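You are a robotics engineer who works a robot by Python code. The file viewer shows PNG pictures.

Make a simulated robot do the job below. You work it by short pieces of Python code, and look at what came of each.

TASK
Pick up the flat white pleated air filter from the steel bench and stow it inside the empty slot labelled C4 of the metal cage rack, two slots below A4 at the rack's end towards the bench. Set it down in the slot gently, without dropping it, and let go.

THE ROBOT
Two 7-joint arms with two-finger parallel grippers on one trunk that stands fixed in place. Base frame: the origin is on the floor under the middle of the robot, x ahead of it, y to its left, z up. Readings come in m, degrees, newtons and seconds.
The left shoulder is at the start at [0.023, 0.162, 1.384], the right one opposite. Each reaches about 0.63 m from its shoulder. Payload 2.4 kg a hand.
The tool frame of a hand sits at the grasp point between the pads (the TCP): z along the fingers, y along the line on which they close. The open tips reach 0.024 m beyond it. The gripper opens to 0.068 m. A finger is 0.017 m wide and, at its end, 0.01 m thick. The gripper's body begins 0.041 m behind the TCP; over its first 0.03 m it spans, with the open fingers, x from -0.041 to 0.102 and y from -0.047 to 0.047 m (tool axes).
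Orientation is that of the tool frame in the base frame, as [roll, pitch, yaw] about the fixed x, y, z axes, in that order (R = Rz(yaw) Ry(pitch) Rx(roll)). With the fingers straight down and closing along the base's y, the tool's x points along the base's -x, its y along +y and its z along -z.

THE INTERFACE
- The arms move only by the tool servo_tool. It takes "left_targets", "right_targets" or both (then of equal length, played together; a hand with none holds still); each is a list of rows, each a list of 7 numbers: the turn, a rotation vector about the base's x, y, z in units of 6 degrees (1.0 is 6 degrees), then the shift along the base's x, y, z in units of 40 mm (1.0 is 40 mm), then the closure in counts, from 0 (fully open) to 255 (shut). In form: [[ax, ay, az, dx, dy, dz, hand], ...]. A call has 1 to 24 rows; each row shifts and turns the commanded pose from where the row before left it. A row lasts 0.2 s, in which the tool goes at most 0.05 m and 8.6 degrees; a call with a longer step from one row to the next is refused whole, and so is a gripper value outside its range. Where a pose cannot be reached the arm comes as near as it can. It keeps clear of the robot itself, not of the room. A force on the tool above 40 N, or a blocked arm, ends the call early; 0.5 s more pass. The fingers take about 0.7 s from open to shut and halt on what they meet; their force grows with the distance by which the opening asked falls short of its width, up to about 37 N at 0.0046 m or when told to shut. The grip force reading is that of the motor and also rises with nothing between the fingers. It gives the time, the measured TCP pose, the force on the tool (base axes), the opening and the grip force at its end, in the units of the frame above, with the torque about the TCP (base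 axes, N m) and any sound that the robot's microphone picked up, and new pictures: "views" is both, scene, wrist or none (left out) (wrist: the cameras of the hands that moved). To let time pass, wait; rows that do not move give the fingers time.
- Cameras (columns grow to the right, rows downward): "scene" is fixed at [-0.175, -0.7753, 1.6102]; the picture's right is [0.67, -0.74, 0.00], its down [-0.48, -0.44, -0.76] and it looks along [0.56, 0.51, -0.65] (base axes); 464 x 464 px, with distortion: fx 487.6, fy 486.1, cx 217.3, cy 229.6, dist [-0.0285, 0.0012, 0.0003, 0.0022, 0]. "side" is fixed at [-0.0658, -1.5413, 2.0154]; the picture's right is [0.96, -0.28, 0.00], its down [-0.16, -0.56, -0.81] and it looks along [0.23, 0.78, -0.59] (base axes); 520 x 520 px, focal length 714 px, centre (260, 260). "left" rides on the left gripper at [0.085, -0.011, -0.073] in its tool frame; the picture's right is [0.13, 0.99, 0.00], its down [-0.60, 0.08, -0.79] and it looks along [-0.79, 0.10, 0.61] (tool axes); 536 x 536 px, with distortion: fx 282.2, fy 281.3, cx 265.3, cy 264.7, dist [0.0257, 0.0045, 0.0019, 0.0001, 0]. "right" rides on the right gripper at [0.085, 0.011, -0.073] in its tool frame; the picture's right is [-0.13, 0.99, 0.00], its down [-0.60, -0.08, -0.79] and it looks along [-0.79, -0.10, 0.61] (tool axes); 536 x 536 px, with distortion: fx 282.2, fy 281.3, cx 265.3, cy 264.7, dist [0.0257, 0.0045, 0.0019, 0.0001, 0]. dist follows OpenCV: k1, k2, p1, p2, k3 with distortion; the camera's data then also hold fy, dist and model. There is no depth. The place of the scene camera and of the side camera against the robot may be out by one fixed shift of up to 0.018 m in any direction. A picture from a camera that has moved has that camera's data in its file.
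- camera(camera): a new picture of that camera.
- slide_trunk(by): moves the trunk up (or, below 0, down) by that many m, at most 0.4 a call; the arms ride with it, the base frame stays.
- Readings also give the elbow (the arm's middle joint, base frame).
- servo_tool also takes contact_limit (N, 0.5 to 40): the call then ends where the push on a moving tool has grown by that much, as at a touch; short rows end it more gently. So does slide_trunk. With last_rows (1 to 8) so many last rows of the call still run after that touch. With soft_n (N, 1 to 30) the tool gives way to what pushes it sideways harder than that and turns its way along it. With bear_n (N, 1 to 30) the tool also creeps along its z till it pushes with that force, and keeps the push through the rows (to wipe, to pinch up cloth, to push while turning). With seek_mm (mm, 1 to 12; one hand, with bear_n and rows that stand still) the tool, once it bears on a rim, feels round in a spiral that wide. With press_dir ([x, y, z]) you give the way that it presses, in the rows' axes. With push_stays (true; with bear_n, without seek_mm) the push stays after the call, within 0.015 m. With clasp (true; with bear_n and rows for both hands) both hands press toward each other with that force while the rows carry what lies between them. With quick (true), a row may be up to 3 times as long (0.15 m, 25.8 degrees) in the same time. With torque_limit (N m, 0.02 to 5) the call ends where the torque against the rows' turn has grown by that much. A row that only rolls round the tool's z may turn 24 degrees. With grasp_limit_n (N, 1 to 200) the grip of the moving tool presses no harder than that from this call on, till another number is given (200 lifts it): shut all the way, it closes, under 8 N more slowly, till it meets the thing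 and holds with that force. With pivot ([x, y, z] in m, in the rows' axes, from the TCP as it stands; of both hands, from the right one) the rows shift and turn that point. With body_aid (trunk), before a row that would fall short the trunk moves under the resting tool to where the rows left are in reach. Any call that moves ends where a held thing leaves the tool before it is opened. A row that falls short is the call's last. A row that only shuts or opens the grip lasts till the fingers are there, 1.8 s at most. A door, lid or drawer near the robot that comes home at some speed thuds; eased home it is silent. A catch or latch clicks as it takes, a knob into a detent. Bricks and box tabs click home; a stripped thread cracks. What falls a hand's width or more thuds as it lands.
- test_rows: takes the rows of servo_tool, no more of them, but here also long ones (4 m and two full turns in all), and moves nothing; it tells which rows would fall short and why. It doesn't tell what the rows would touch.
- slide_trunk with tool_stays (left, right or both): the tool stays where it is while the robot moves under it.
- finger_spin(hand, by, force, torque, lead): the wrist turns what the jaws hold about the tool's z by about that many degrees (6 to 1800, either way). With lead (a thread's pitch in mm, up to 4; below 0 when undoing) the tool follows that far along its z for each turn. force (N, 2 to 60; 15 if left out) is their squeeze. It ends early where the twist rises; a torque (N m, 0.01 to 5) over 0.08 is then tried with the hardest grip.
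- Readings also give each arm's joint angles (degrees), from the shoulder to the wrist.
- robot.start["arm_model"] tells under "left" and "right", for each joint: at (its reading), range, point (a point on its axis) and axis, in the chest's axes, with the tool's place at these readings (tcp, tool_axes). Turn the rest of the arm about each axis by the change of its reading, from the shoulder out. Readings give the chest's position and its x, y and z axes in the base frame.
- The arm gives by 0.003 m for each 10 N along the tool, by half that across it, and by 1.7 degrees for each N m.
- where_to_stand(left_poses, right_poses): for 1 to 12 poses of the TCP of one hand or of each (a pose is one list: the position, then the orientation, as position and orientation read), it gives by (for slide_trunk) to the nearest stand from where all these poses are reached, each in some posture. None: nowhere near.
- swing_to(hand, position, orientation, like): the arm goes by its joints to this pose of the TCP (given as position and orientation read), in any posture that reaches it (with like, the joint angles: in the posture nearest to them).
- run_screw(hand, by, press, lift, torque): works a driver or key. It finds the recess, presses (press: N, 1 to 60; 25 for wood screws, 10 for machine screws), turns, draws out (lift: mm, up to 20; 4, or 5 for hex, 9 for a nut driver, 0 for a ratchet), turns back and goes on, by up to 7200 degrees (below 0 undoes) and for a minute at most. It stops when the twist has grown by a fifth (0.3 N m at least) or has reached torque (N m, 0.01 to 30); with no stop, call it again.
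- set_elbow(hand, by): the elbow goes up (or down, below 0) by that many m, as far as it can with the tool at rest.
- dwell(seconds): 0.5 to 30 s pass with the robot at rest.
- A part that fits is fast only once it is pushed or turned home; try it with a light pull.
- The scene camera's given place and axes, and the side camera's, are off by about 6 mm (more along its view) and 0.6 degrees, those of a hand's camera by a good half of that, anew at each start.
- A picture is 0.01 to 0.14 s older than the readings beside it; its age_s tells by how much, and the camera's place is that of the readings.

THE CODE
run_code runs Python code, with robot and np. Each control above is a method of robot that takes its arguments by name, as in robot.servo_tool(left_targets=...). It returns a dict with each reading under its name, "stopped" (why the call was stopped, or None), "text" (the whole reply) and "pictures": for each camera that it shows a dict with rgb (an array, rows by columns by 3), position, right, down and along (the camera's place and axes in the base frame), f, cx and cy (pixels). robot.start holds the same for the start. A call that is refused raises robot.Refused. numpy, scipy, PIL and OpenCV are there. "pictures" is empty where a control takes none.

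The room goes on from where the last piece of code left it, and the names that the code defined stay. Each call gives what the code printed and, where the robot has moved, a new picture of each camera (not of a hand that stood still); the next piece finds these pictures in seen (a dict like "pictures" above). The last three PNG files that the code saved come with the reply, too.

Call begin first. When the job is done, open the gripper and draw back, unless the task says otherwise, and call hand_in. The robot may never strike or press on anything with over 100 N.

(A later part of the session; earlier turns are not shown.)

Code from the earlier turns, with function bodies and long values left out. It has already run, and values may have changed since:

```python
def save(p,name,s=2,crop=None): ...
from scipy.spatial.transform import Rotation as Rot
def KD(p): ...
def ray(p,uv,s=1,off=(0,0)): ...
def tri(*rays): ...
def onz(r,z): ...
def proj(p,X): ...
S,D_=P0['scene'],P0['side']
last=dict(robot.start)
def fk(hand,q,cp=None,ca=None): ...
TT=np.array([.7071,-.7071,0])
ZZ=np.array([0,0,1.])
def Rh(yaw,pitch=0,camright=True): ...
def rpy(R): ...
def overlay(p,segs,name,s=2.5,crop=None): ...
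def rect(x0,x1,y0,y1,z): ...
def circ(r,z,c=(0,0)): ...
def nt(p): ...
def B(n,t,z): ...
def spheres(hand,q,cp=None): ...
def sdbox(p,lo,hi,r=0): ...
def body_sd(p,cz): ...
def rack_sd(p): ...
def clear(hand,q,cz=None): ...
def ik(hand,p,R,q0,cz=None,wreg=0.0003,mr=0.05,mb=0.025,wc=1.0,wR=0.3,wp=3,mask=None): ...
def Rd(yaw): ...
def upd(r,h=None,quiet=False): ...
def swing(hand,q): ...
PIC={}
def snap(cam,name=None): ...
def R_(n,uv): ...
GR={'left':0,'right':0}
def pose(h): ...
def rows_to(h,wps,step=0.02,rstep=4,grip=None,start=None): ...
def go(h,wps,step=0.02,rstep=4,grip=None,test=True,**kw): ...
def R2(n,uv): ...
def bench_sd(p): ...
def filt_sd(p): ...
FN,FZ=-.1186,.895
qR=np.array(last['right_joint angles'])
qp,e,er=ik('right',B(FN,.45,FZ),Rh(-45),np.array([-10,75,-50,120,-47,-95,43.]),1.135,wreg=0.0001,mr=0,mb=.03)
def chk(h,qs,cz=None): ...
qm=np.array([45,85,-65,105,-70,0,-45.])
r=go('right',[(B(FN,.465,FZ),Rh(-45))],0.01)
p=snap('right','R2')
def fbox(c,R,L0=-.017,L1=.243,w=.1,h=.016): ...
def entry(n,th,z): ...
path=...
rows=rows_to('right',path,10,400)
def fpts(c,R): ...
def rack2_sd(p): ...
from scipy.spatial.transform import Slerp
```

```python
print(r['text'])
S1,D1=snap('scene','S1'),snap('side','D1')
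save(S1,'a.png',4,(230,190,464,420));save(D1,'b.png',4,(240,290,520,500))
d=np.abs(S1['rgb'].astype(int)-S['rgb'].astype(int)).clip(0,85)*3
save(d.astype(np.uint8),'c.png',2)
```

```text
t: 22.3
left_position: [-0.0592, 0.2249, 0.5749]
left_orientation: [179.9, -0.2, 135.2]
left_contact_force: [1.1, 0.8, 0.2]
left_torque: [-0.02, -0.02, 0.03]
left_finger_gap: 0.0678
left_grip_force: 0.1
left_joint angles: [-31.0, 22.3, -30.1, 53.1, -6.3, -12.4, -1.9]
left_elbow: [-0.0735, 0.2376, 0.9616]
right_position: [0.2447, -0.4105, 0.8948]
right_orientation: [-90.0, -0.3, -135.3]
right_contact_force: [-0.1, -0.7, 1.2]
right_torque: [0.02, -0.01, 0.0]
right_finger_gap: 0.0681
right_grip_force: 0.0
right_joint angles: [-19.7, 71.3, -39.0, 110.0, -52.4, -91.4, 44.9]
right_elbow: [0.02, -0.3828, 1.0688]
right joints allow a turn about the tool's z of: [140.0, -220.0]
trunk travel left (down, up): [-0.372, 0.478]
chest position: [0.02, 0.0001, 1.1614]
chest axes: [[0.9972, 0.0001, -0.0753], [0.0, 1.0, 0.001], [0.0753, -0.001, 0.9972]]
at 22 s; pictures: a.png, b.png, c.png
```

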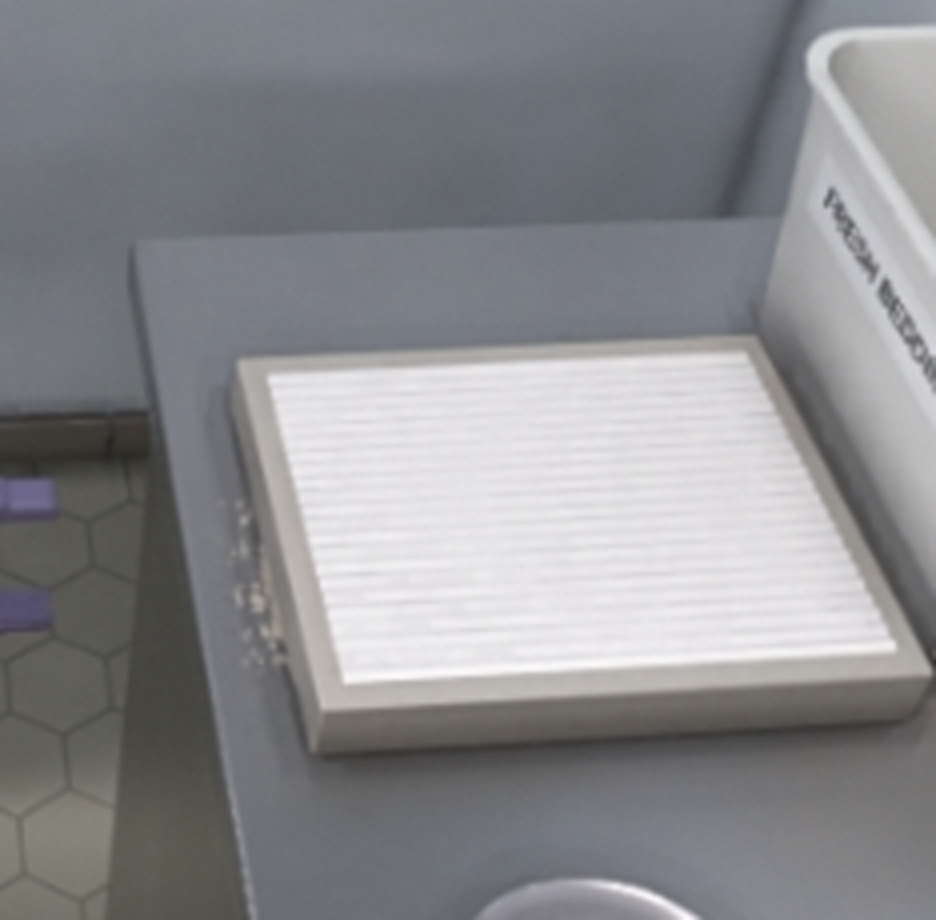

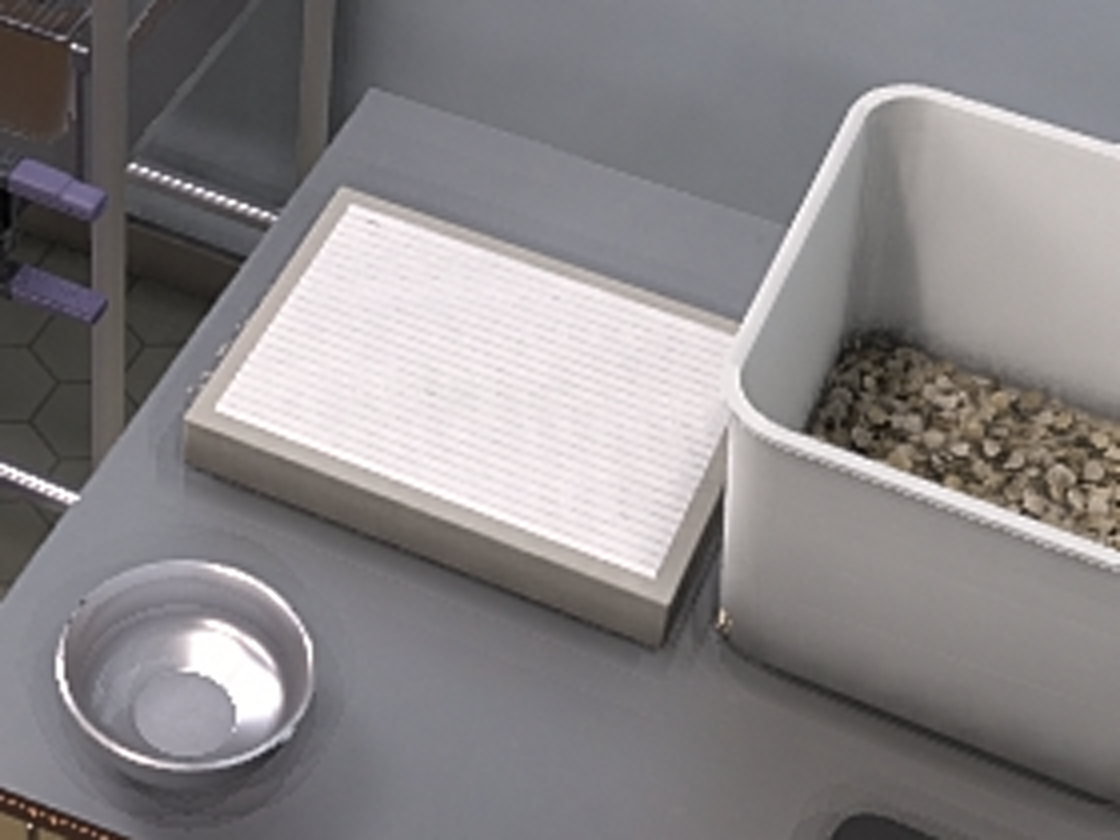

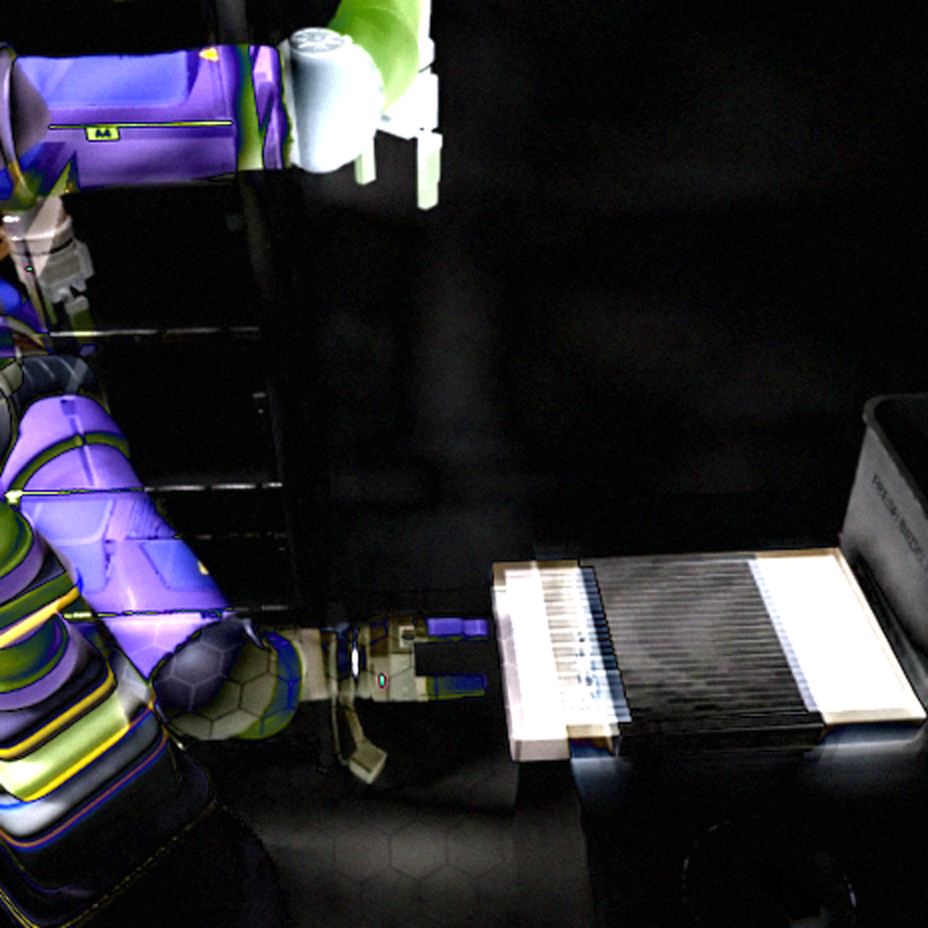

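```python
def Rp(yaw,pitch):
    y=np.radians(yaw);p=np.radians(pitch);h=np.array([np.cos(y),np.sin(y),0])
    z=np.cos(p)*h-np.sin(p)*ZZ;x=np.sin(p)*h+np.cos(p)*ZZ
    return np.c_[x,np.cross(z,x),z]
print('new corners', [nt(onz(ray(S1,uv,4,(230,190)),.911)).round(4) for uv in [(237,359),(756,336),(933,673),(323,710)]])
print('old corners', [nt(onz(ray(S,uv,2.5),.911)).round(4) for uv in [(615,703),(944,691),(1031,905),(638,924)]])
wp=[(B(FN,.465,.97),Rh(-45)),(B(FN,.50,1.0),Rp(-45,50)),(B(FN,.56,1.0),Rp(-45,60))]
print(robot.test_rows(right_targets=rows_to('right',wp+[(B(FN,.6,.935),Rp(-45,60)),(B(FN,.5,.935),Rp(-45,60))],10,400))['text'])
r=go('right',wp,0.02,6)
```

```text
new corners [array([-0.0143,  0.5947,  0.911 ]), array([-0.0105,  0.8563,  0.911 ]), array([-0.2101,  0.8608,  0.911 ]), array([-0.2154,  0.5992,  0.911 ])]
old corners [array([-0.0147,  0.5095,  0.911 ]), array([-0.0134,  0.7715,  0.911 ]), array([-0.2132,  0.7719,  0.911 ]), array([-0.2154,  0.5069,  0.911 ])]
every row is in reach
right stop None pos [ 0.3142 -0.4812  1.0023] nt [-0.1181  0.5624  1.0023] ori [-179.6, -30.0, -44.9] F [0.5, -0.5, 0.2] T [0.0, 0.01, -0.02] gap 0.0681 0.1 q [-25.8, 145.5, -39.8, 99.6, 4.1, 6.2, -10.5] elb nt [-0.1156  0.3266  1.3106] cz 1.1602
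at 28 s; pictures: scene, right, side
```

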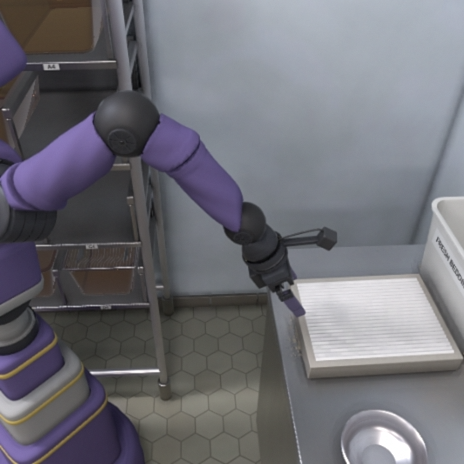

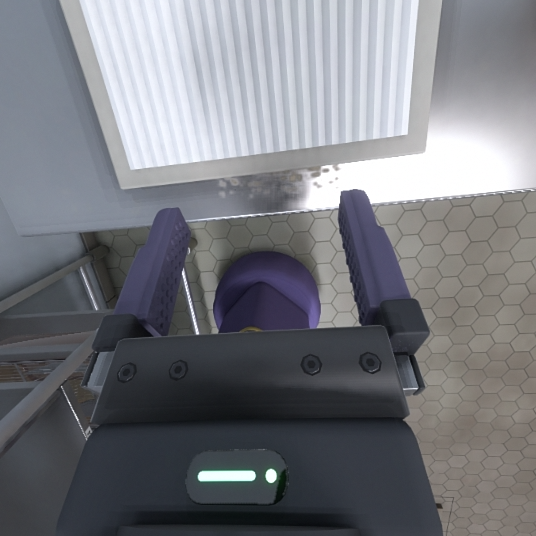

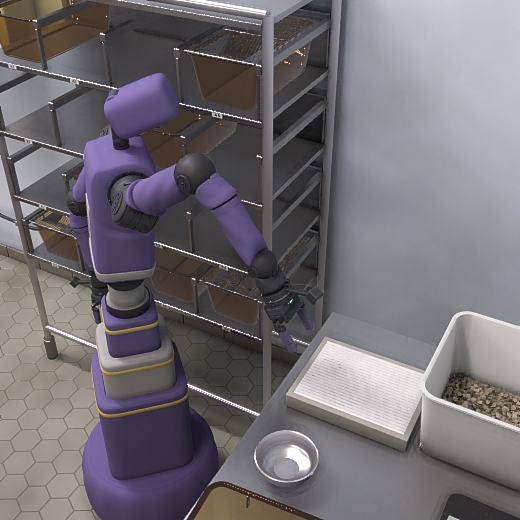

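```python
p=snap('right','R3')
print('outer',[nt(onz(ray(p,uv),.911)).round(4) for uv in [(121,189),(427,151)]])
print('inner',[nt(onz(ray(p,uv),.911)).round(4) for uv in [(131,169),(408,134)]])
print('bench',[nt(onz(ray(p,uv),.878)).round(4) for uv in [(22,236),(270,214),(535,189)]])
e=np.mean([nt(onz(ray(p,uv),.911)) for uv in [(121,189),(427,151)]],0);print(e)
Rq=Rp(-45,60);tipl=np.array([-.0085,0,.024])
tgt=B(e[0],e[1]+.008,.925)-Rq@tipl
r=go('right',[(tgt+[0,0,.03],Rq),(tgt,Rq)],0.012)
p=snap('right','R4');save(p,'a.png',2)
```

```text
outer [array([-0.0128,  0.5845,  0.911 ]), array([-0.2156,  0.5876,  0.911 ])]
inner [array([-0.024 ,  0.5968,  0.911 ]), array([-0.2035,  0.5986,  0.911 ])]
bench [array([0.1088, 0.5503, 0.878 ]), array([-0.1125,  0.5504,  0.878 ]), array([-0.3066,  0.5504,  0.878 ])]
[-0.1142  0.5861  0.911 ]
right stop None pos [ 0.3365 -0.4976  0.9491] nt [-0.1139  0.5898  0.9491] ori [179.8, -29.9, -45.2] F [0.0, 1.3, 0.4] T [-0.02, -0.02, 0.04] gap 0.0681 0.1 q [-41.3, 138.9, -30.5, 87.6, 4.6, 4.3, -9.3] elb nt [-0.109   0.3608  1.2605] cz 1.1602
at 29 s; pictures: scene, right, side, a.png
```

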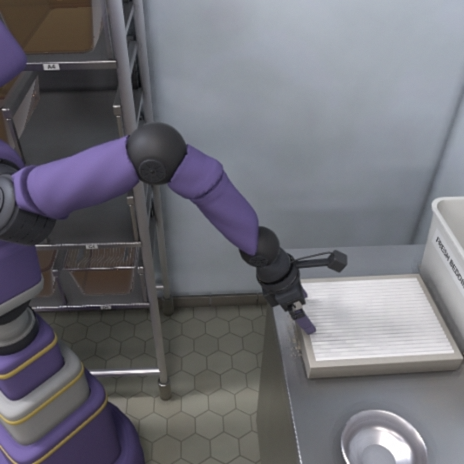

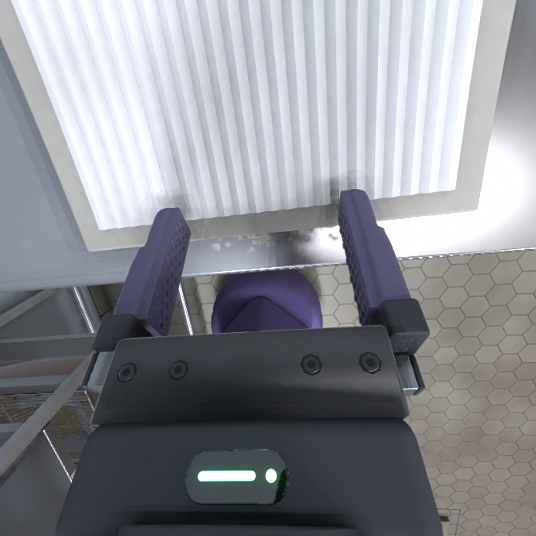

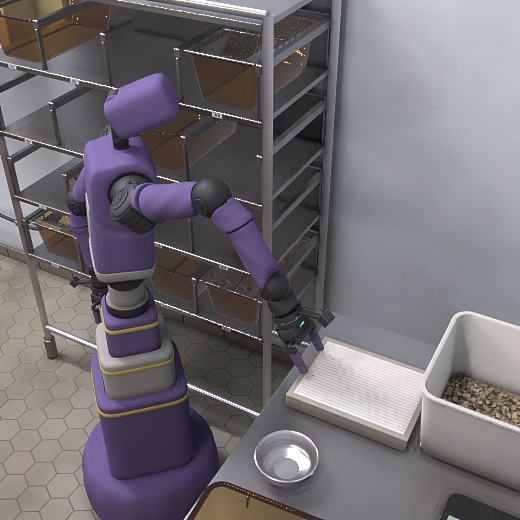

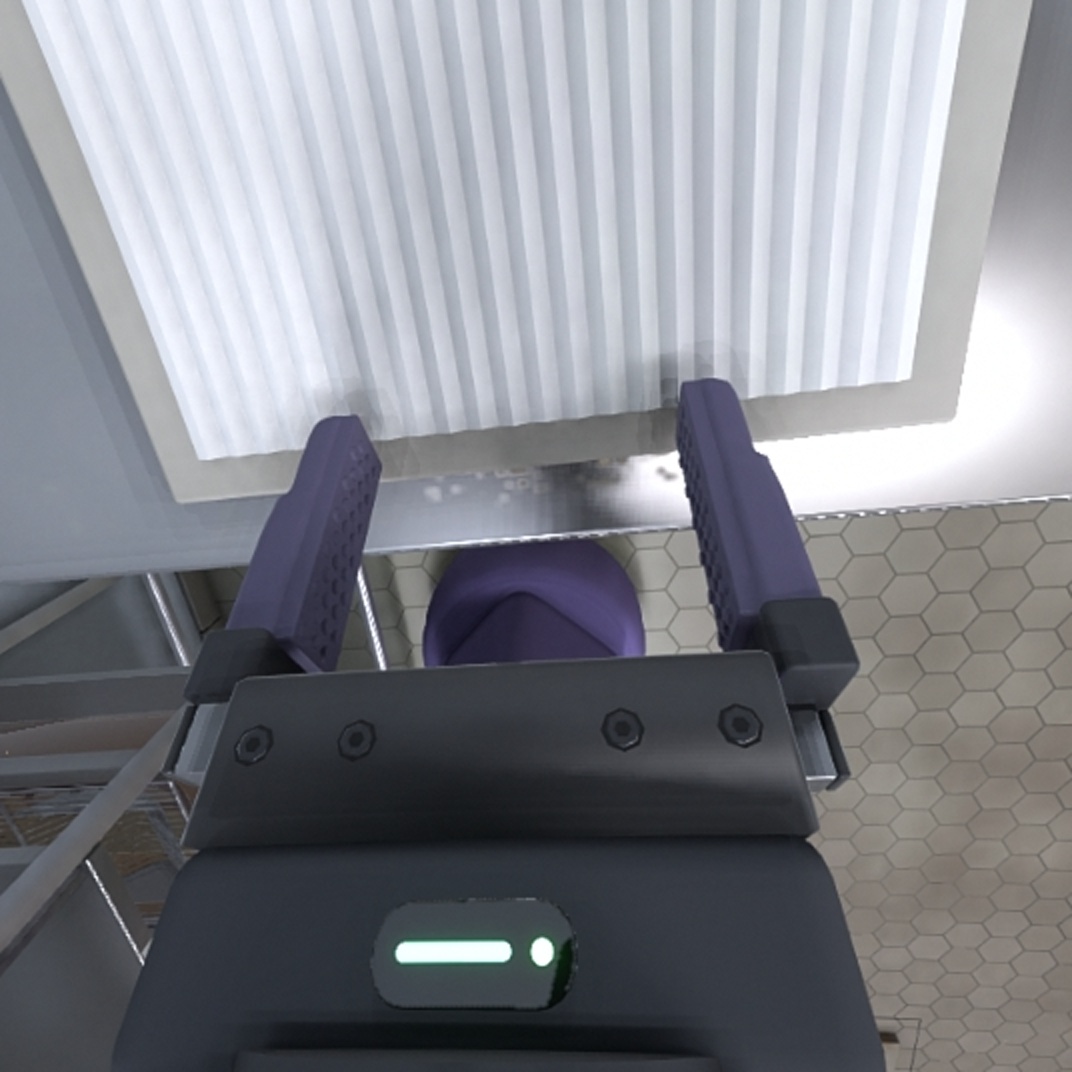

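```python
for a,b in [((121,189),(178,504)),((427,151),(956,419))]:
    x,e_=tri(ray(PIC['R3'],a),ray(PIC['R4'],b,2));print(nt(x),e_, nt(onz(ray(PIC['R4'],b,2),.911)))
print(proj(PIC['R4'],[pose('right')[0]+pose('right')[1]@np.array(v) for v in [(-.0085,.034,.024),(.0085,.034,.024),(-.0085,-.034,.024),(.0085,-.034,.024)]])*2)
p0,R0_=pose('right')
r=go('right',[(p0+[0,0,-.022],None)],0.002,contact_limit=3)
```

```text
[-0.0141  0.5844  0.9126] [0.0003, 0.0003] [-0.0132  0.5838  0.911 ]
[-0.214   0.5877  0.9142] [0.0002, 0.0002] [-0.2159  0.5867  0.911 ]
[[675.0945 429.2933]
 [681.3966 367.8733]
 [388.4853 455.9483]
 [362.9519 400.882 ]]
right stop stopped in row 7 (right hand): the force on the tool changed by as much as was asked; the commanded pose now lies on the row's line, as far along as the tool got pos [ 0.3378 -0.4975  0.939 ] nt [-0.1129  0.5906  0.939 ] ori [179.9, -29.9, -45.3] F [0.2, -0.4, 1.3] T [0.02, -0.07, -0.01] gap 0.0681 0.2 q [-43.3, 137.8, -29.1, 86.7, 4.5, 3.3, -9.4] elb nt [-0.1077  0.3628  1.252 ] cz 1.1602
t: 31.0
left_position: [-0.0589, 0.2247, 0.5749]
left_orientation: [179.9, -0.2, 135.2]
left_contact_force: [0.2, -1.0, -0.7]
left_torque: [0.02, 0.01, -0.02]
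left_finger_gap: 0.0678
left_grip_force: 0.1
left_joint angles: [-31.7, 22.6, -29.8, 54.6, -6.4, -13.0, -1.8]
left_elbow: [-0.0758, 0.2422, 0.9612]
right_position: [0.3378, -0.4975, 0.939]
right_orientation: [179.9, -29.9, -45.3]
right_contact_force: [0.2, -0.4, 1.3]
right_torque: [0.02, -0.07, -0.01]
right_finger_gap: 0.0681
right_grip_force: 0.2
right_joint angles: [-43.3, 137.8, -29.1, 86.7, 4.5, 3.3, -9.4]
right_elbow: [0.1804, -0.3327, 1.252]
right joints allow a turn about the tool's z of: [250.0, -230.0]
trunk travel left (down, up): [-0.372, 0.478]
chest position: [0.0214, -0.0006, 1.1602]
chest axes: [[0.997, 0.0001, -0.0775], [0.0, 1.0, 0.0013], [0.0775, -0.0013, 0.997]]
stopped in row 7 (right hand): the force on the tool changed by as much as was asked; the commanded pose now lies on the row's line, as far along as the tool got
at 31 s; pictures: scene, right, side
```

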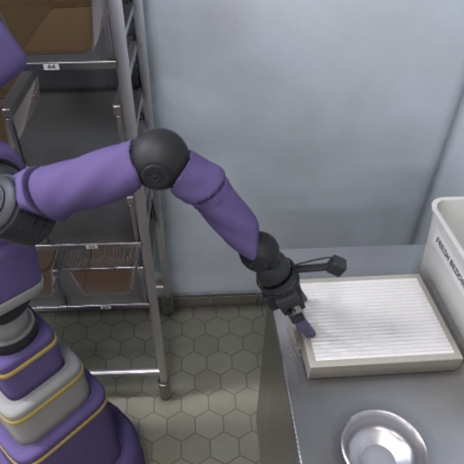

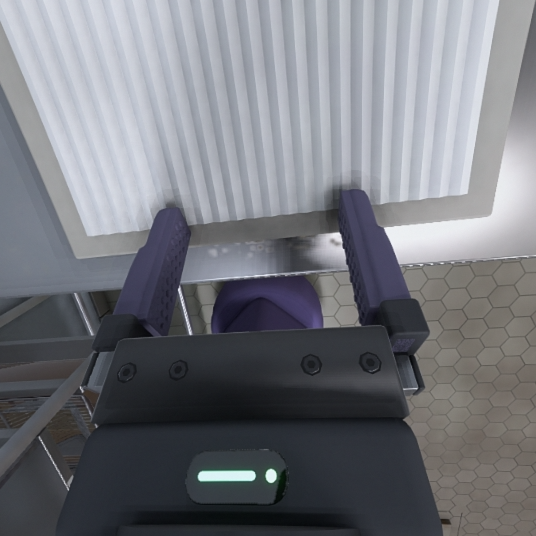

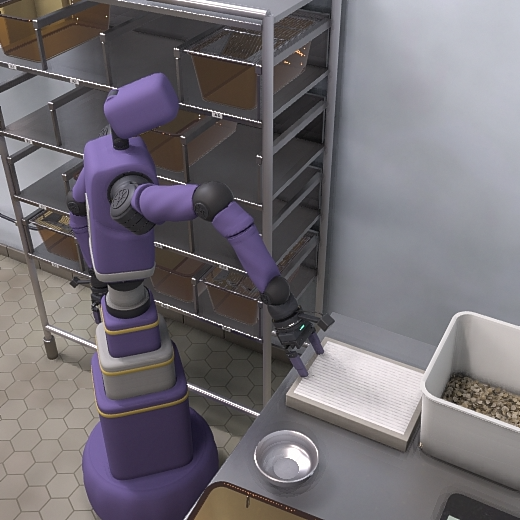

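```python
p0,_=pose('right')
rows=[[0,0,0,0,0,0,0]]*4+rows_to('right',[(p0-0.02*TT,None)],0.002)
r=upd(robot.servo_tool(right_targets=rows,bear_n=5,press_dir=[0,0,-1]),'right');print(r['text'][-400:])
```

```text
right stop None pos [ 0.3225 -0.4847  0.9392] nt [-0.1147  0.5708  0.9392] ori [-179.9, -30.0, -45.2] F [2.1, -0.6, 3.0] T [0.04, -0.1, -0.05] gap 0.0681 0.1 q [-39.3, 138.4, -31.3, 94.4, 4.0, -1.6, -9.7] elb nt [-0.1114  0.3572  1.2654] cz 1.1602
1, -0.05]
right_finger_gap: 0.0681
right_grip_force: 0.1
right_joint angles: [-39.3, 138.4, -31.3, 94.4, 4.0, -1.6, -9.7]
right_elbow: [0.1738, -0.3314, 1.2654]
right joints allow a turn about the tool's z of: [280.0, -250.0]
trunk travel left (down, up): [-0.372, 0.478]
chest position: [0.0215, -0.0002, 1.1602]
chest axes: [[0.997, 0.0001, -0.0775], [-0.0001, 1.0, 0.001], [0.0775, -0.001, 0.997]]
at 34 s; pictures: scene, right, side
```

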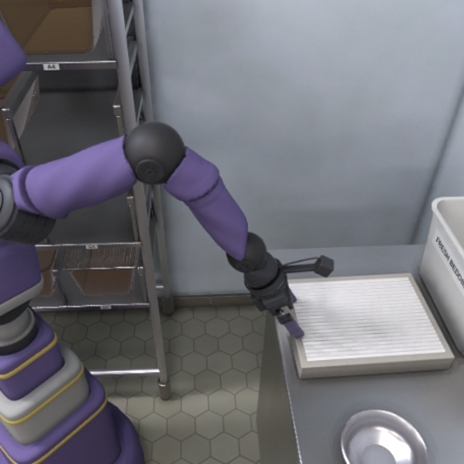

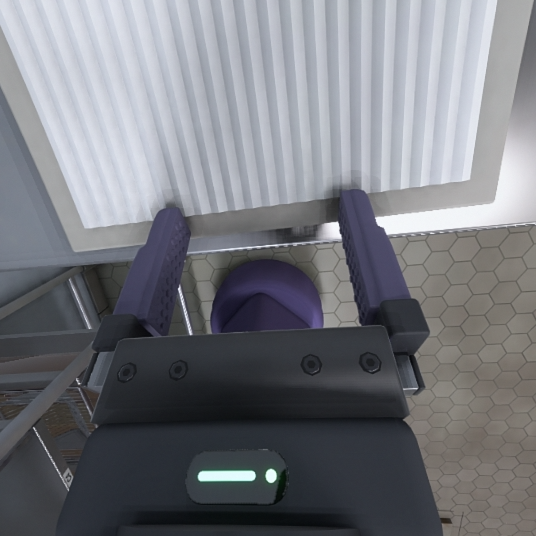

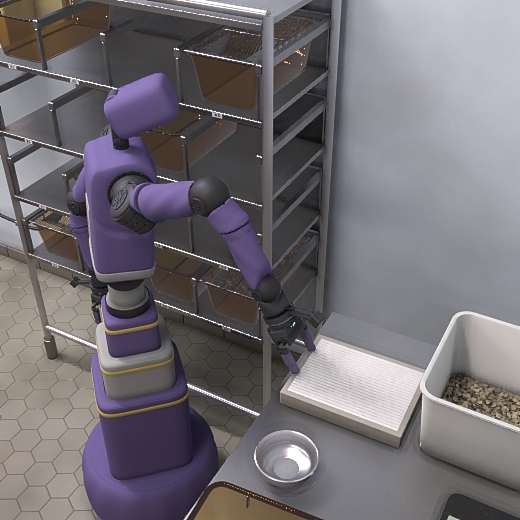

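```python
p=seen['right']
print('outer',[nt(onz(ray(p,uv),.912)).round(4) for uv in [(74,252),(495,203)]])
p0,_=pose('right')
r=go('right',[(p0+[0,0,.005],None),(p0+[0,0,.005]+.006*TT,Rq)],0.004)
p0,_=pose('right')
r=go('right',[(p0+[0,0,-.005],None)],0.002)
p0,_=pose('right')
rows=[[0,0,0,0,0,0,0]]*6+rows_to('right',[(p0-0.032*TT,None)],0.002)
r=upd(robot.servo_tool(right_targets=rows,bear_n=5,press_dir=[0,0,-1]),'right')
```

```text
outer [array([-0.0122,  0.5691,  0.912 ]), array([-0.2135,  0.5732,  0.912 ])]
right stop None pos [ 0.3279 -0.4882  0.9432] nt [-0.1133  0.5771  0.9432] ori [179.8, -29.8, -45.1] F [-0.1, 0.2, 0.1] T [0.01, -0.04, -0.02] gap 0.0681 0.0 q [-39.8, 138.8, -31.2, 92.3, 4.2, 0.6, -9.5] elb nt [-0.1113  0.3569  1.2635] cz 1.1602
right stop None pos [ 0.3261 -0.4871  0.9389] nt [-0.1138  0.575   0.9389] ori [179.9, -30.1, -45.2] F [0.1, -2.2, 4.7] T [0.03, -0.19, -0.08] gap 0.068 0.1 q [-40.7, 138.3, -30.5, 92.1, 4.2, -0.3, -9.5] elb nt [-0.1099  0.3595  1.2627] cz 1.1603
right stop None pos [ 0.3047 -0.4653  0.9389] nt [-0.1136  0.5445  0.9389] ori [-180.0, -30.2, -45.3] F [2.4, -2.9, 7.1] T [-0.03, -0.12, -0.02] gap 0.068 0.2 q [-35.3, 139.5, -33.6, 103.3, 3.6, -7.6, -9.9] elb nt [-0.1158  0.3517  1.2805] cz 1.1603
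at 41 s; pictures: scene, right, side
```

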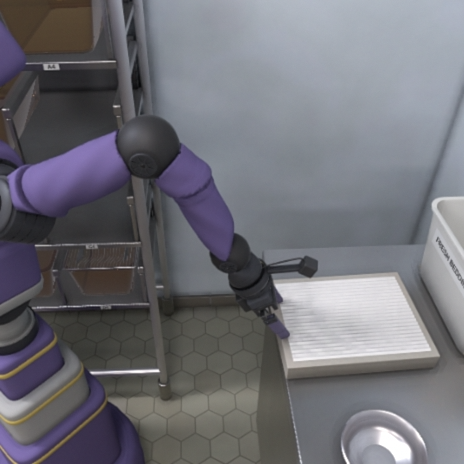

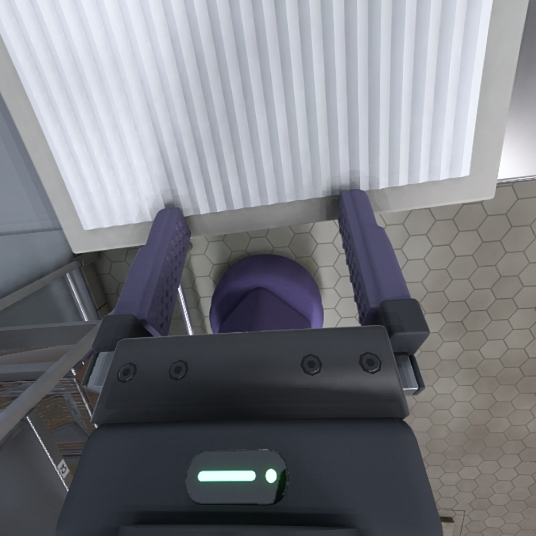

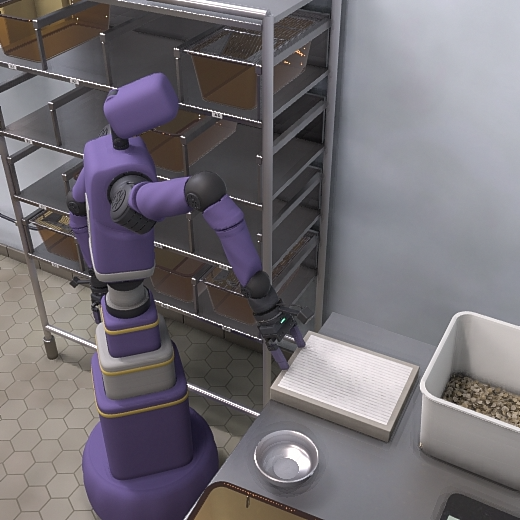

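```python
p=seen['right']
print('outer',[nt(onz(ray(p,uv),.913)).round(4) for uv in [(73,254),(494,198)]])
p0,_=pose('right')
r=go('right',[(p0+[0,0,.005],None),(p0+[0,0,.005]+.006*TT,Rq)],0.004)
p0,_=pose('right')
r=go('right',[(np.r_[p0[:2],.9392],None)],0.002)
p0,_=pose('right')
rows=[[0,0,0,0,0,0,0]]*5+rows_to('right',[(p0-0.024*TT,None)],0.002)
r=upd(robot.servo_tool(right_targets=rows,bear_n=3.5,press_dir=[0,0,-1]),'right')
p0,_=pose('right')
r=go('right',[(p0+[0,0,.006],None)],0.002)
r=go('right',[(p0+[0,0,.04],None)],0.01)
```

```text
outer [array([-0.0111,  0.5426,  0.913 ]), array([-0.2125,  0.5494,  0.913 ])]
right stop None pos [ 0.3085 -0.4697  0.9423] nt [-0.114   0.5503  0.9423] ori [179.8, -29.7, -44.6] F [-0.1, -0.1, -0.9] T [0.04, -0.03, -0.01] gap 0.0681 0.0 q [-35.0, 139.6, -33.9, 101.6, 3.3, -5.2, -10.3] elb nt [-0.1167  0.3502  1.2765] cz 1.1602
right stop None pos [ 0.3081 -0.4713  0.9406] nt [-0.1154  0.5511  0.9406] ori [179.8, -29.8, -44.7] F [0.3, 0.2, 0.2] T [0.01, -0.02, -0.01] gap 0.0681 0.1 q [-35.7, 139.3, -33.4, 101.2, 3.3, -5.5, -10.3] elb nt [-0.115   0.3516  1.2753] cz 1.1602
right stop None pos [ 0.2909 -0.4529  0.9393] nt [-0.1146  0.5259  0.9393] ori [180.0, -29.9, -44.8] F [0.3, -1.4, 3.5] T [0.05, -0.09, -0.05] gap 0.0681 0.0 q [-32.4, 139.9, -35.3, 109.1, 2.8, -11.0, -10.5] elb nt [-0.1215  0.3472  1.282 ] cz 1.1602
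right stop None pos [ 0.2915 -0.4524  0.9439] nt [-0.1138  0.526   0.9439] ori [179.8, -29.7, -44.6] F [0.1, 0.1, -0.2] T [-0.02, 0.0, 0.03] gap 0.0681 0.0 q [-31.4, 140.7, -36.1, 109.5, 2.8, -10.2, -10.5] elb nt [-0.121   0.3392  1.2884] cz 1.1602
right stop None pos [ 0.2896 -0.4532  0.9793] nt [-0.1157  0.5252  0.9793] ori [179.8, -29.8, -44.6] F [-0.1, -0.6, 0.4] T [-0.02, 0.01, 0.01] gap 0.0681 0.1 q [-24.5, 145.8, -40.3, 111.3, 3.2, -4.5, -10.3] elb nt [-0.1147  0.3257  1.3126] cz 1.1602
at 49 s; pictures: scene, right, side
```

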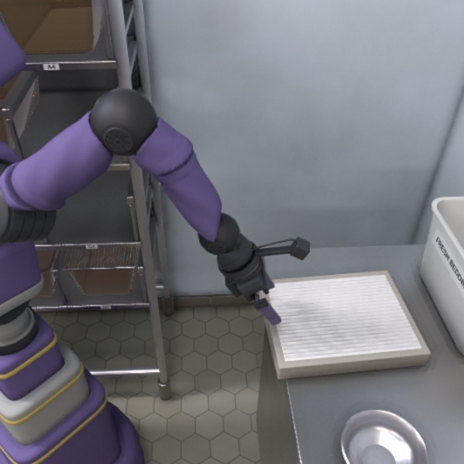

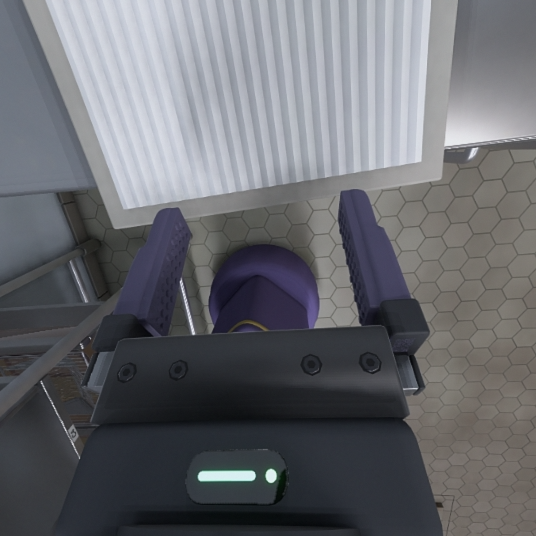

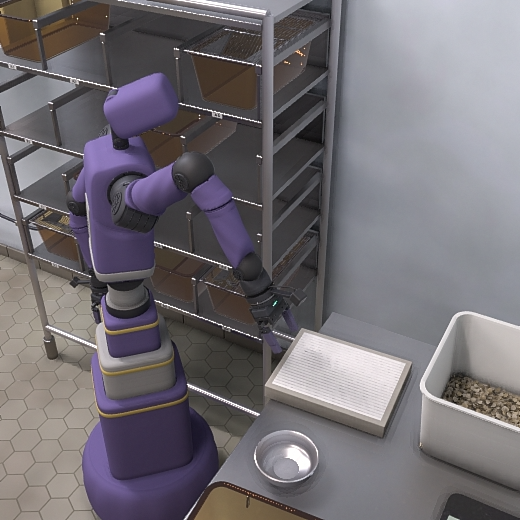

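```python
p=seen['right'];PIC['R5']=p
c1,c4=[nt(onz(ray(p,uv),.913)) for uv in [(113,229),(442,179)]];print(c1,c4,(c1+c4)/2,np.degrees(np.arctan2(c4[1]-c1[1],c1[0]-c4[0])))
wp=[(B(FN,.50,1.0),Rp(-45,50)),(B(FN,.465,.97),Rh(-45))]
r=go('right',wp,0.02,5)
```

```text
[-0.0115  0.5262  0.913 ] [-0.2132  0.5374  0.913 ] [-0.1124  0.5318  0.913 ] 3.170333741225256
right stop None pos [ 0.2455 -0.4132  0.9709] nt [-0.1186  0.4658  0.9709] ori [-90.3, 0.0, -134.7] F [0.8, 0.3, -0.2] T [-0.03, 0.02, 0.01] gap 0.0681 0.3 q [31.6, 93.8, -91.8, 129.5, -40.5, -99.2, 47.9] elb nt [-0.2519  0.313   1.1474] cz 1.1594
at 54 s; pictures: scene, right, side
```

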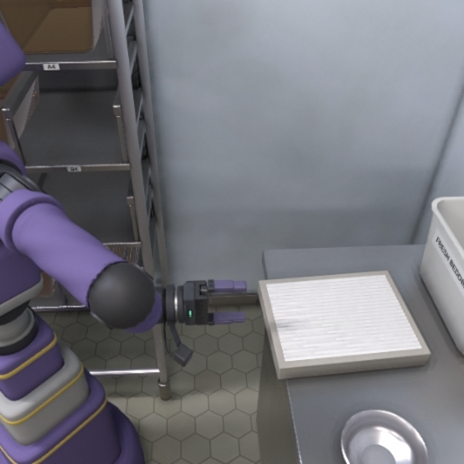

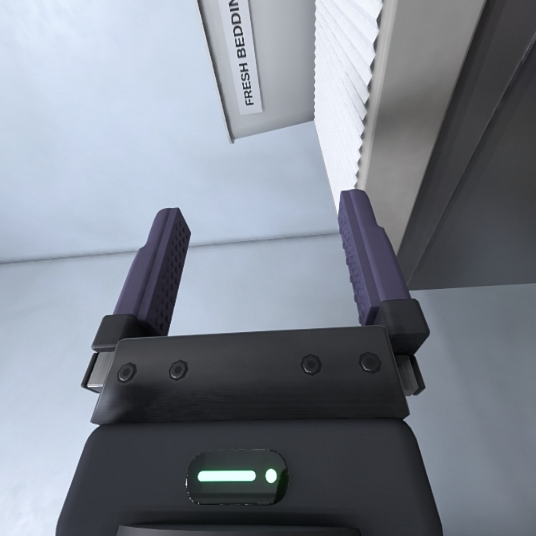

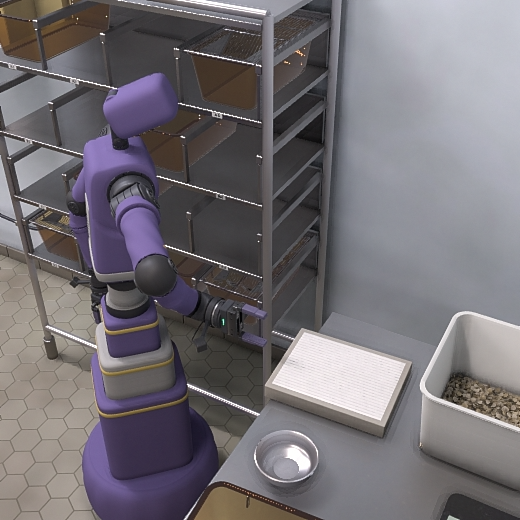

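```python
FY=-41.8;Rg=Rh(FY);E=B(-.114,.533,.8955);hz=Rg[:,2]
r=go('right',[(E-.062*hz+[0,0,.04],Rg),(E-.062*hz,Rg)],0.012)
r=go('right',[(E-.04*hz,Rg)],0.008)
p=snap('right','R6')
overlay(p,[(l,(255,0,0)) for l in fbox(E,Rg,0,.26,.1,.017)]+[([B(-.3,.553,.878),B(.106,.553,.878),B(.106,.553,.848),B(-.3,.553,.848)],(0,255,0))],'a.png',2)
```

```text
right stop None pos [ 0.2491 -0.4143  0.895 ] nt [-0.1168  0.4691  0.895 ] ori [-90.0, 0.1, -132.4] F [0.5, 0.2, -0.1] T [0.03, 0.02, 0.04] gap 0.0681 0.1 q [26.6, 78.6, -94.2, 109.2, -44.5, -98.7, 56.1] elb nt [-0.2305  0.3246  1.0923] cz 1.1594
right stop None pos [ 0.2678 -0.4316  0.8956] nt [-0.1158  0.4945  0.8956] ori [-90.1, 0.0, -131.4] F [-0.8, 0.1, 0.5] T [0.02, 0.01, 0.03] gap 0.0681 0.0 q [28.4, 79.3, -92.7, 105.0, -43.9, -92.4, 57.3] elb nt [-0.2298  0.3236  1.0934] cz 1.1594
at 56 s; pictures: scene, right, side, a.png
```

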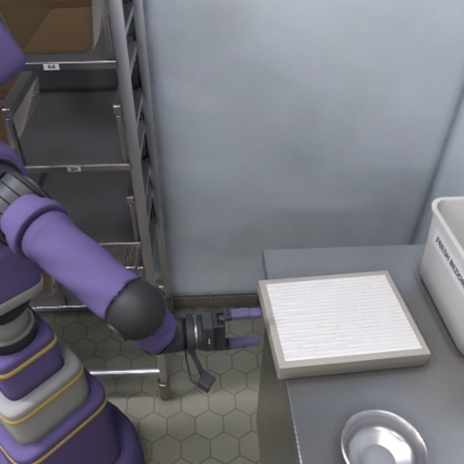

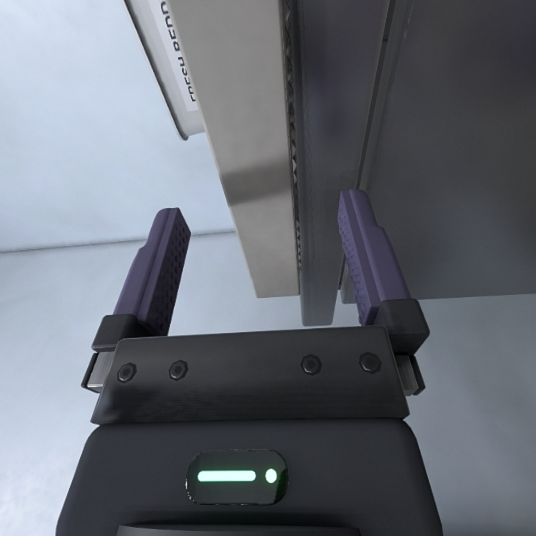

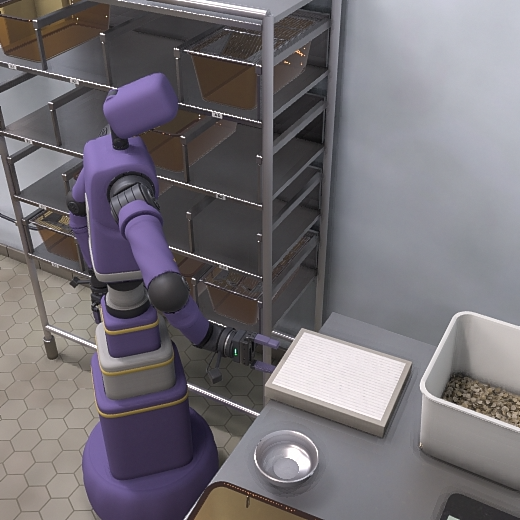

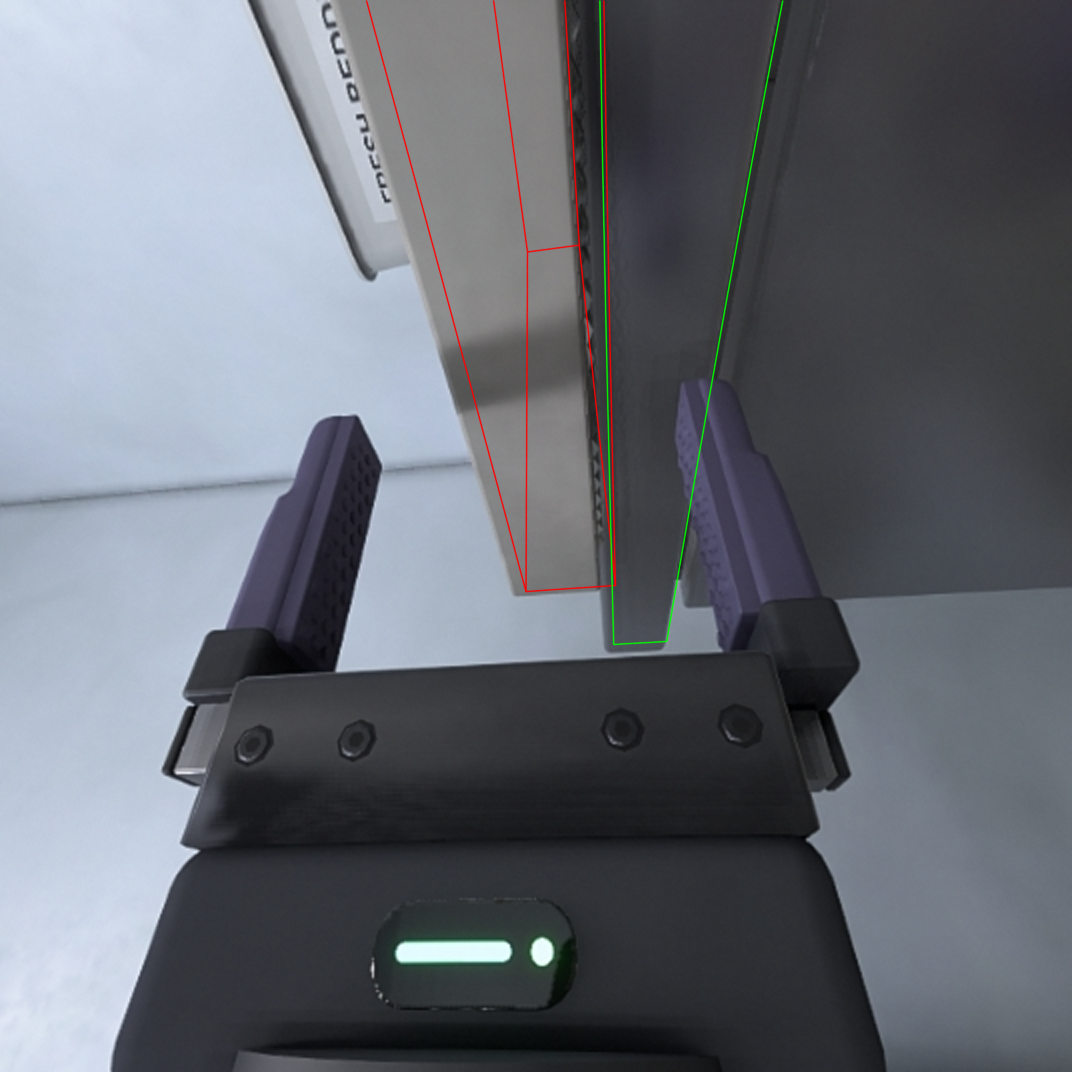

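```python
E[2]=.898
r=go('right',[(E-.035*hz,Rg),(E-.009*hz,Rg)],0.004,contact_limit=4)
def grip(h,g,n=5,**kw):
    GR[h]=g
    return upd(robot.servo_tool(**{h+'_targets':[[0,0,0,0,0,0,g]]*n},**kw),h)
if not r['stopped']: r=grip('right',255,6,grasp_limit_n=12)
```

```text
right stop None pos [ 0.2898 -0.4505  0.8988] nt [-0.1136  0.5235  0.8988] ori [-89.8, 0.0, -131.9] F [-0.4, -0.1, 0.2] T [-0.03, 0.02, 0.01] gap 0.0681 0.1 q [30.6, 78.7, -90.4, 98.9, -42.3, -86.0, 57.9] elb nt [-0.2289  0.33    1.0926] cz 1.1593
right stop None pos [ 0.2896 -0.4519  0.8994] nt [-0.1148  0.5243  0.8994] ori [-90.1, 0.0, -131.8] F [-0.7, 0.9, -0.2] T [-0.02, 0.01, -0.02] gap 0.0338 10.0 q [30.5, 79.1, -90.1, 99.4, -42.1, -85.8, 57.7] elb nt [-0.2285  0.326   1.0932] cz 1.1593
at 63 s; pictures: scene, right, side
```

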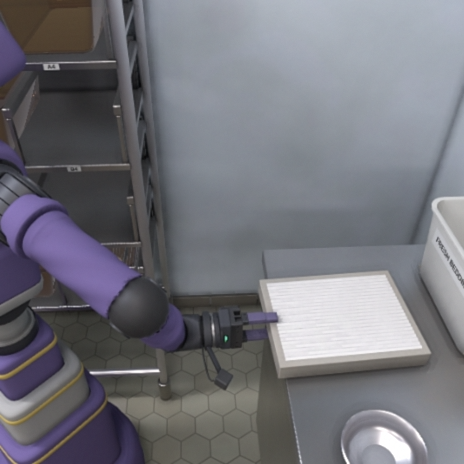

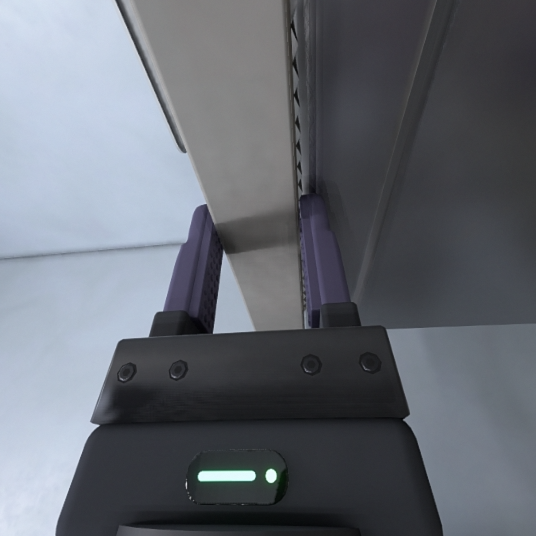

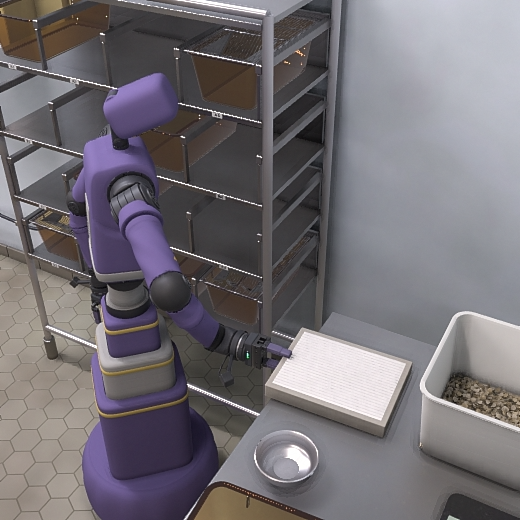

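```python
p0,_=pose('right')
r=go('right',[(np.r_[(p0-.035*hz)[:2],.8985],None)],0.004)
r=grip('right',0,5)
p0,_=pose('right')
r=go('right',[(np.r_[(p0+.028*hz)[:2],.8985],Rg)],0.004,contact_limit=4)
```

```text
right stop None pos [ 0.2634 -0.4291  0.8987] nt [-0.1172  0.4897  0.8987] ori [-90.1, 0.0, -131.8] F [0.0, 0.9, -0.6] T [-0.07, -0.06, -0.02] gap 0.0338 10.3 q [27.1, 79.6, -91.7, 106.4, -43.9, -93.7, 56.7] elb nt [-0.2333  0.3228  1.0953] cz 1.1594
right stop None pos [ 0.2633 -0.4289  0.8986] nt [-0.1171  0.4895  0.8986] ori [-90.2, 0.0, -131.8] F [-0.6, -1.3, 0.8] T [0.01, 0.01, 0.03] gap 0.0676 0.1 q [27.0, 79.7, -91.7, 106.5, -43.8, -93.7, 56.7] elb nt [-0.2333  0.3228  1.0953] cz 1.1594
right stop None pos [ 0.2854 -0.4473  0.898 ] nt [-0.1145  0.5181  0.898 ] ori [-89.7, 0.0, -131.9] F [-0.6, 0.1, 0.1] T [0.0, 0.02, 0.03] gap 0.0676 0.0 q [29.1, 78.6, -89.7, 100.0, -42.8, -87.5, 57.6] elb nt [-0.2276  0.3245  1.0922] cz 1.1594
at 68 s; pictures: scene, right, side
```

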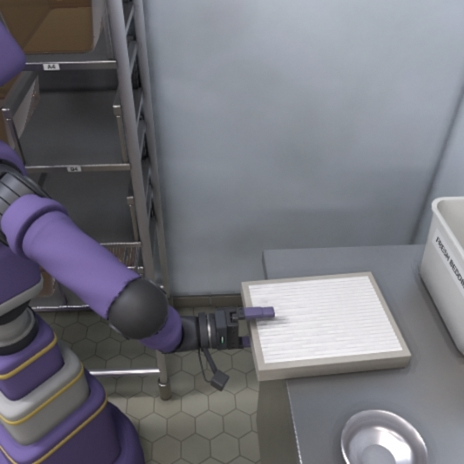

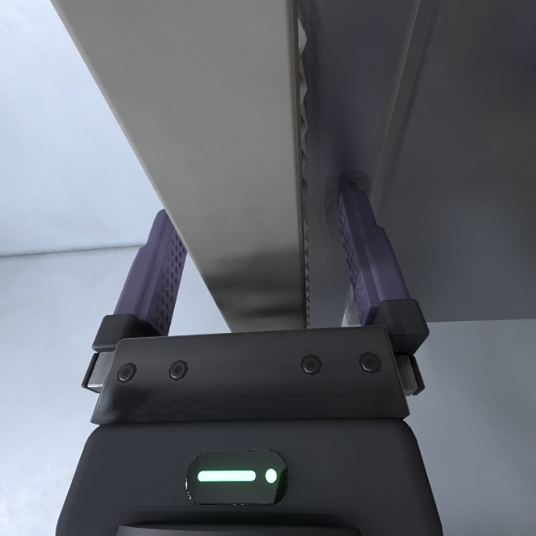

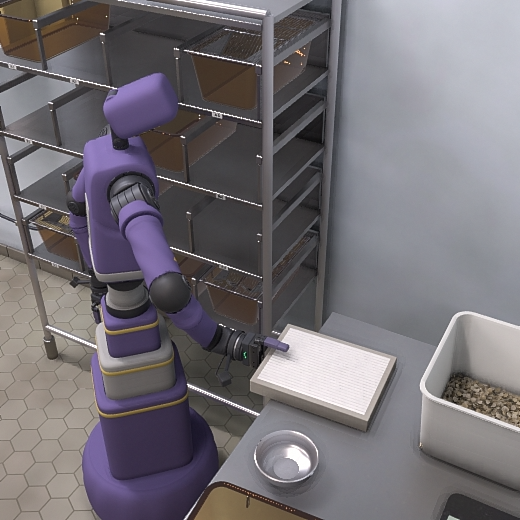

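```python
path=[(B(-.1145,.518,.935),Rg),(B(-.09,.45,.935),Rh(-20)),(B(-.05,.38,.93),Rh(10)),(B(-.02,.30,.90),Rh(40)),(B(-.01,.24,.83),Rh(52)),entry(-.005,10,.81),entry(.05,10,.81),entry(.1,6,.81),entry(.15,2,.805),entry(.2,0,.80),entry(.247,0,.80),entry(.247,0,.782)]
print(robot.test_rows(right_targets=rows_to('right',path,10,400))['text'])
r=grip('right',255,7,grasp_limit_n=30)
G0=pose('right');PIC['Sg']=snap('scene');PIC['Dg']=snap('side');PIC['Rg']=snap('right')
r=go('right',[(G0[0]+[0,0,.03],None)],0.004)
r=upd(robot.dwell(seconds=1),'right')
```

```text
every row is in reach
right stop None pos [ 0.2834 -0.4471  0.8978] nt [-0.1158  0.5165  0.8978] ori [-89.9, 0.0, -132.0] F [-0.3, -0.7, 0.3] T [0.06, 0.05, 0.01] gap 0.0338 29.3 q [29.1, 78.9, -89.6, 100.6, -42.6, -87.4, 57.3] elb nt [-0.2302  0.327   1.0942] cz 1.1593
right stop None pos [ 0.2851 -0.4469  0.9273] nt [-0.1144  0.5176  0.9273] ori [-89.8, -0.1, -131.9] F [-0.5, -0.2, -2.1] T [0.04, 0.13, -0.03] gap 0.0338 29.7 q [30.3, 85.1, -88.0, 108.4, -41.5, -86.9, 54.2] elb nt [-0.2367  0.3223  1.1158] cz 1.1593
right stop None pos [ 0.285  -0.4469  0.9271] nt [-0.1145  0.5175  0.9271] ori [-89.8, -0.1, -131.9] F [0.1, 0.7, -0.8] T [0.09, 0.11, 0.01] gap 0.0338 29.4 q [30.2, 85.1, -88.0, 108.3, -41.5, -86.9, 54.2] elb nt [-0.2391  0.3246  1.1145] cz 1.1593
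at 74 s; pictures: scene, right, side
```

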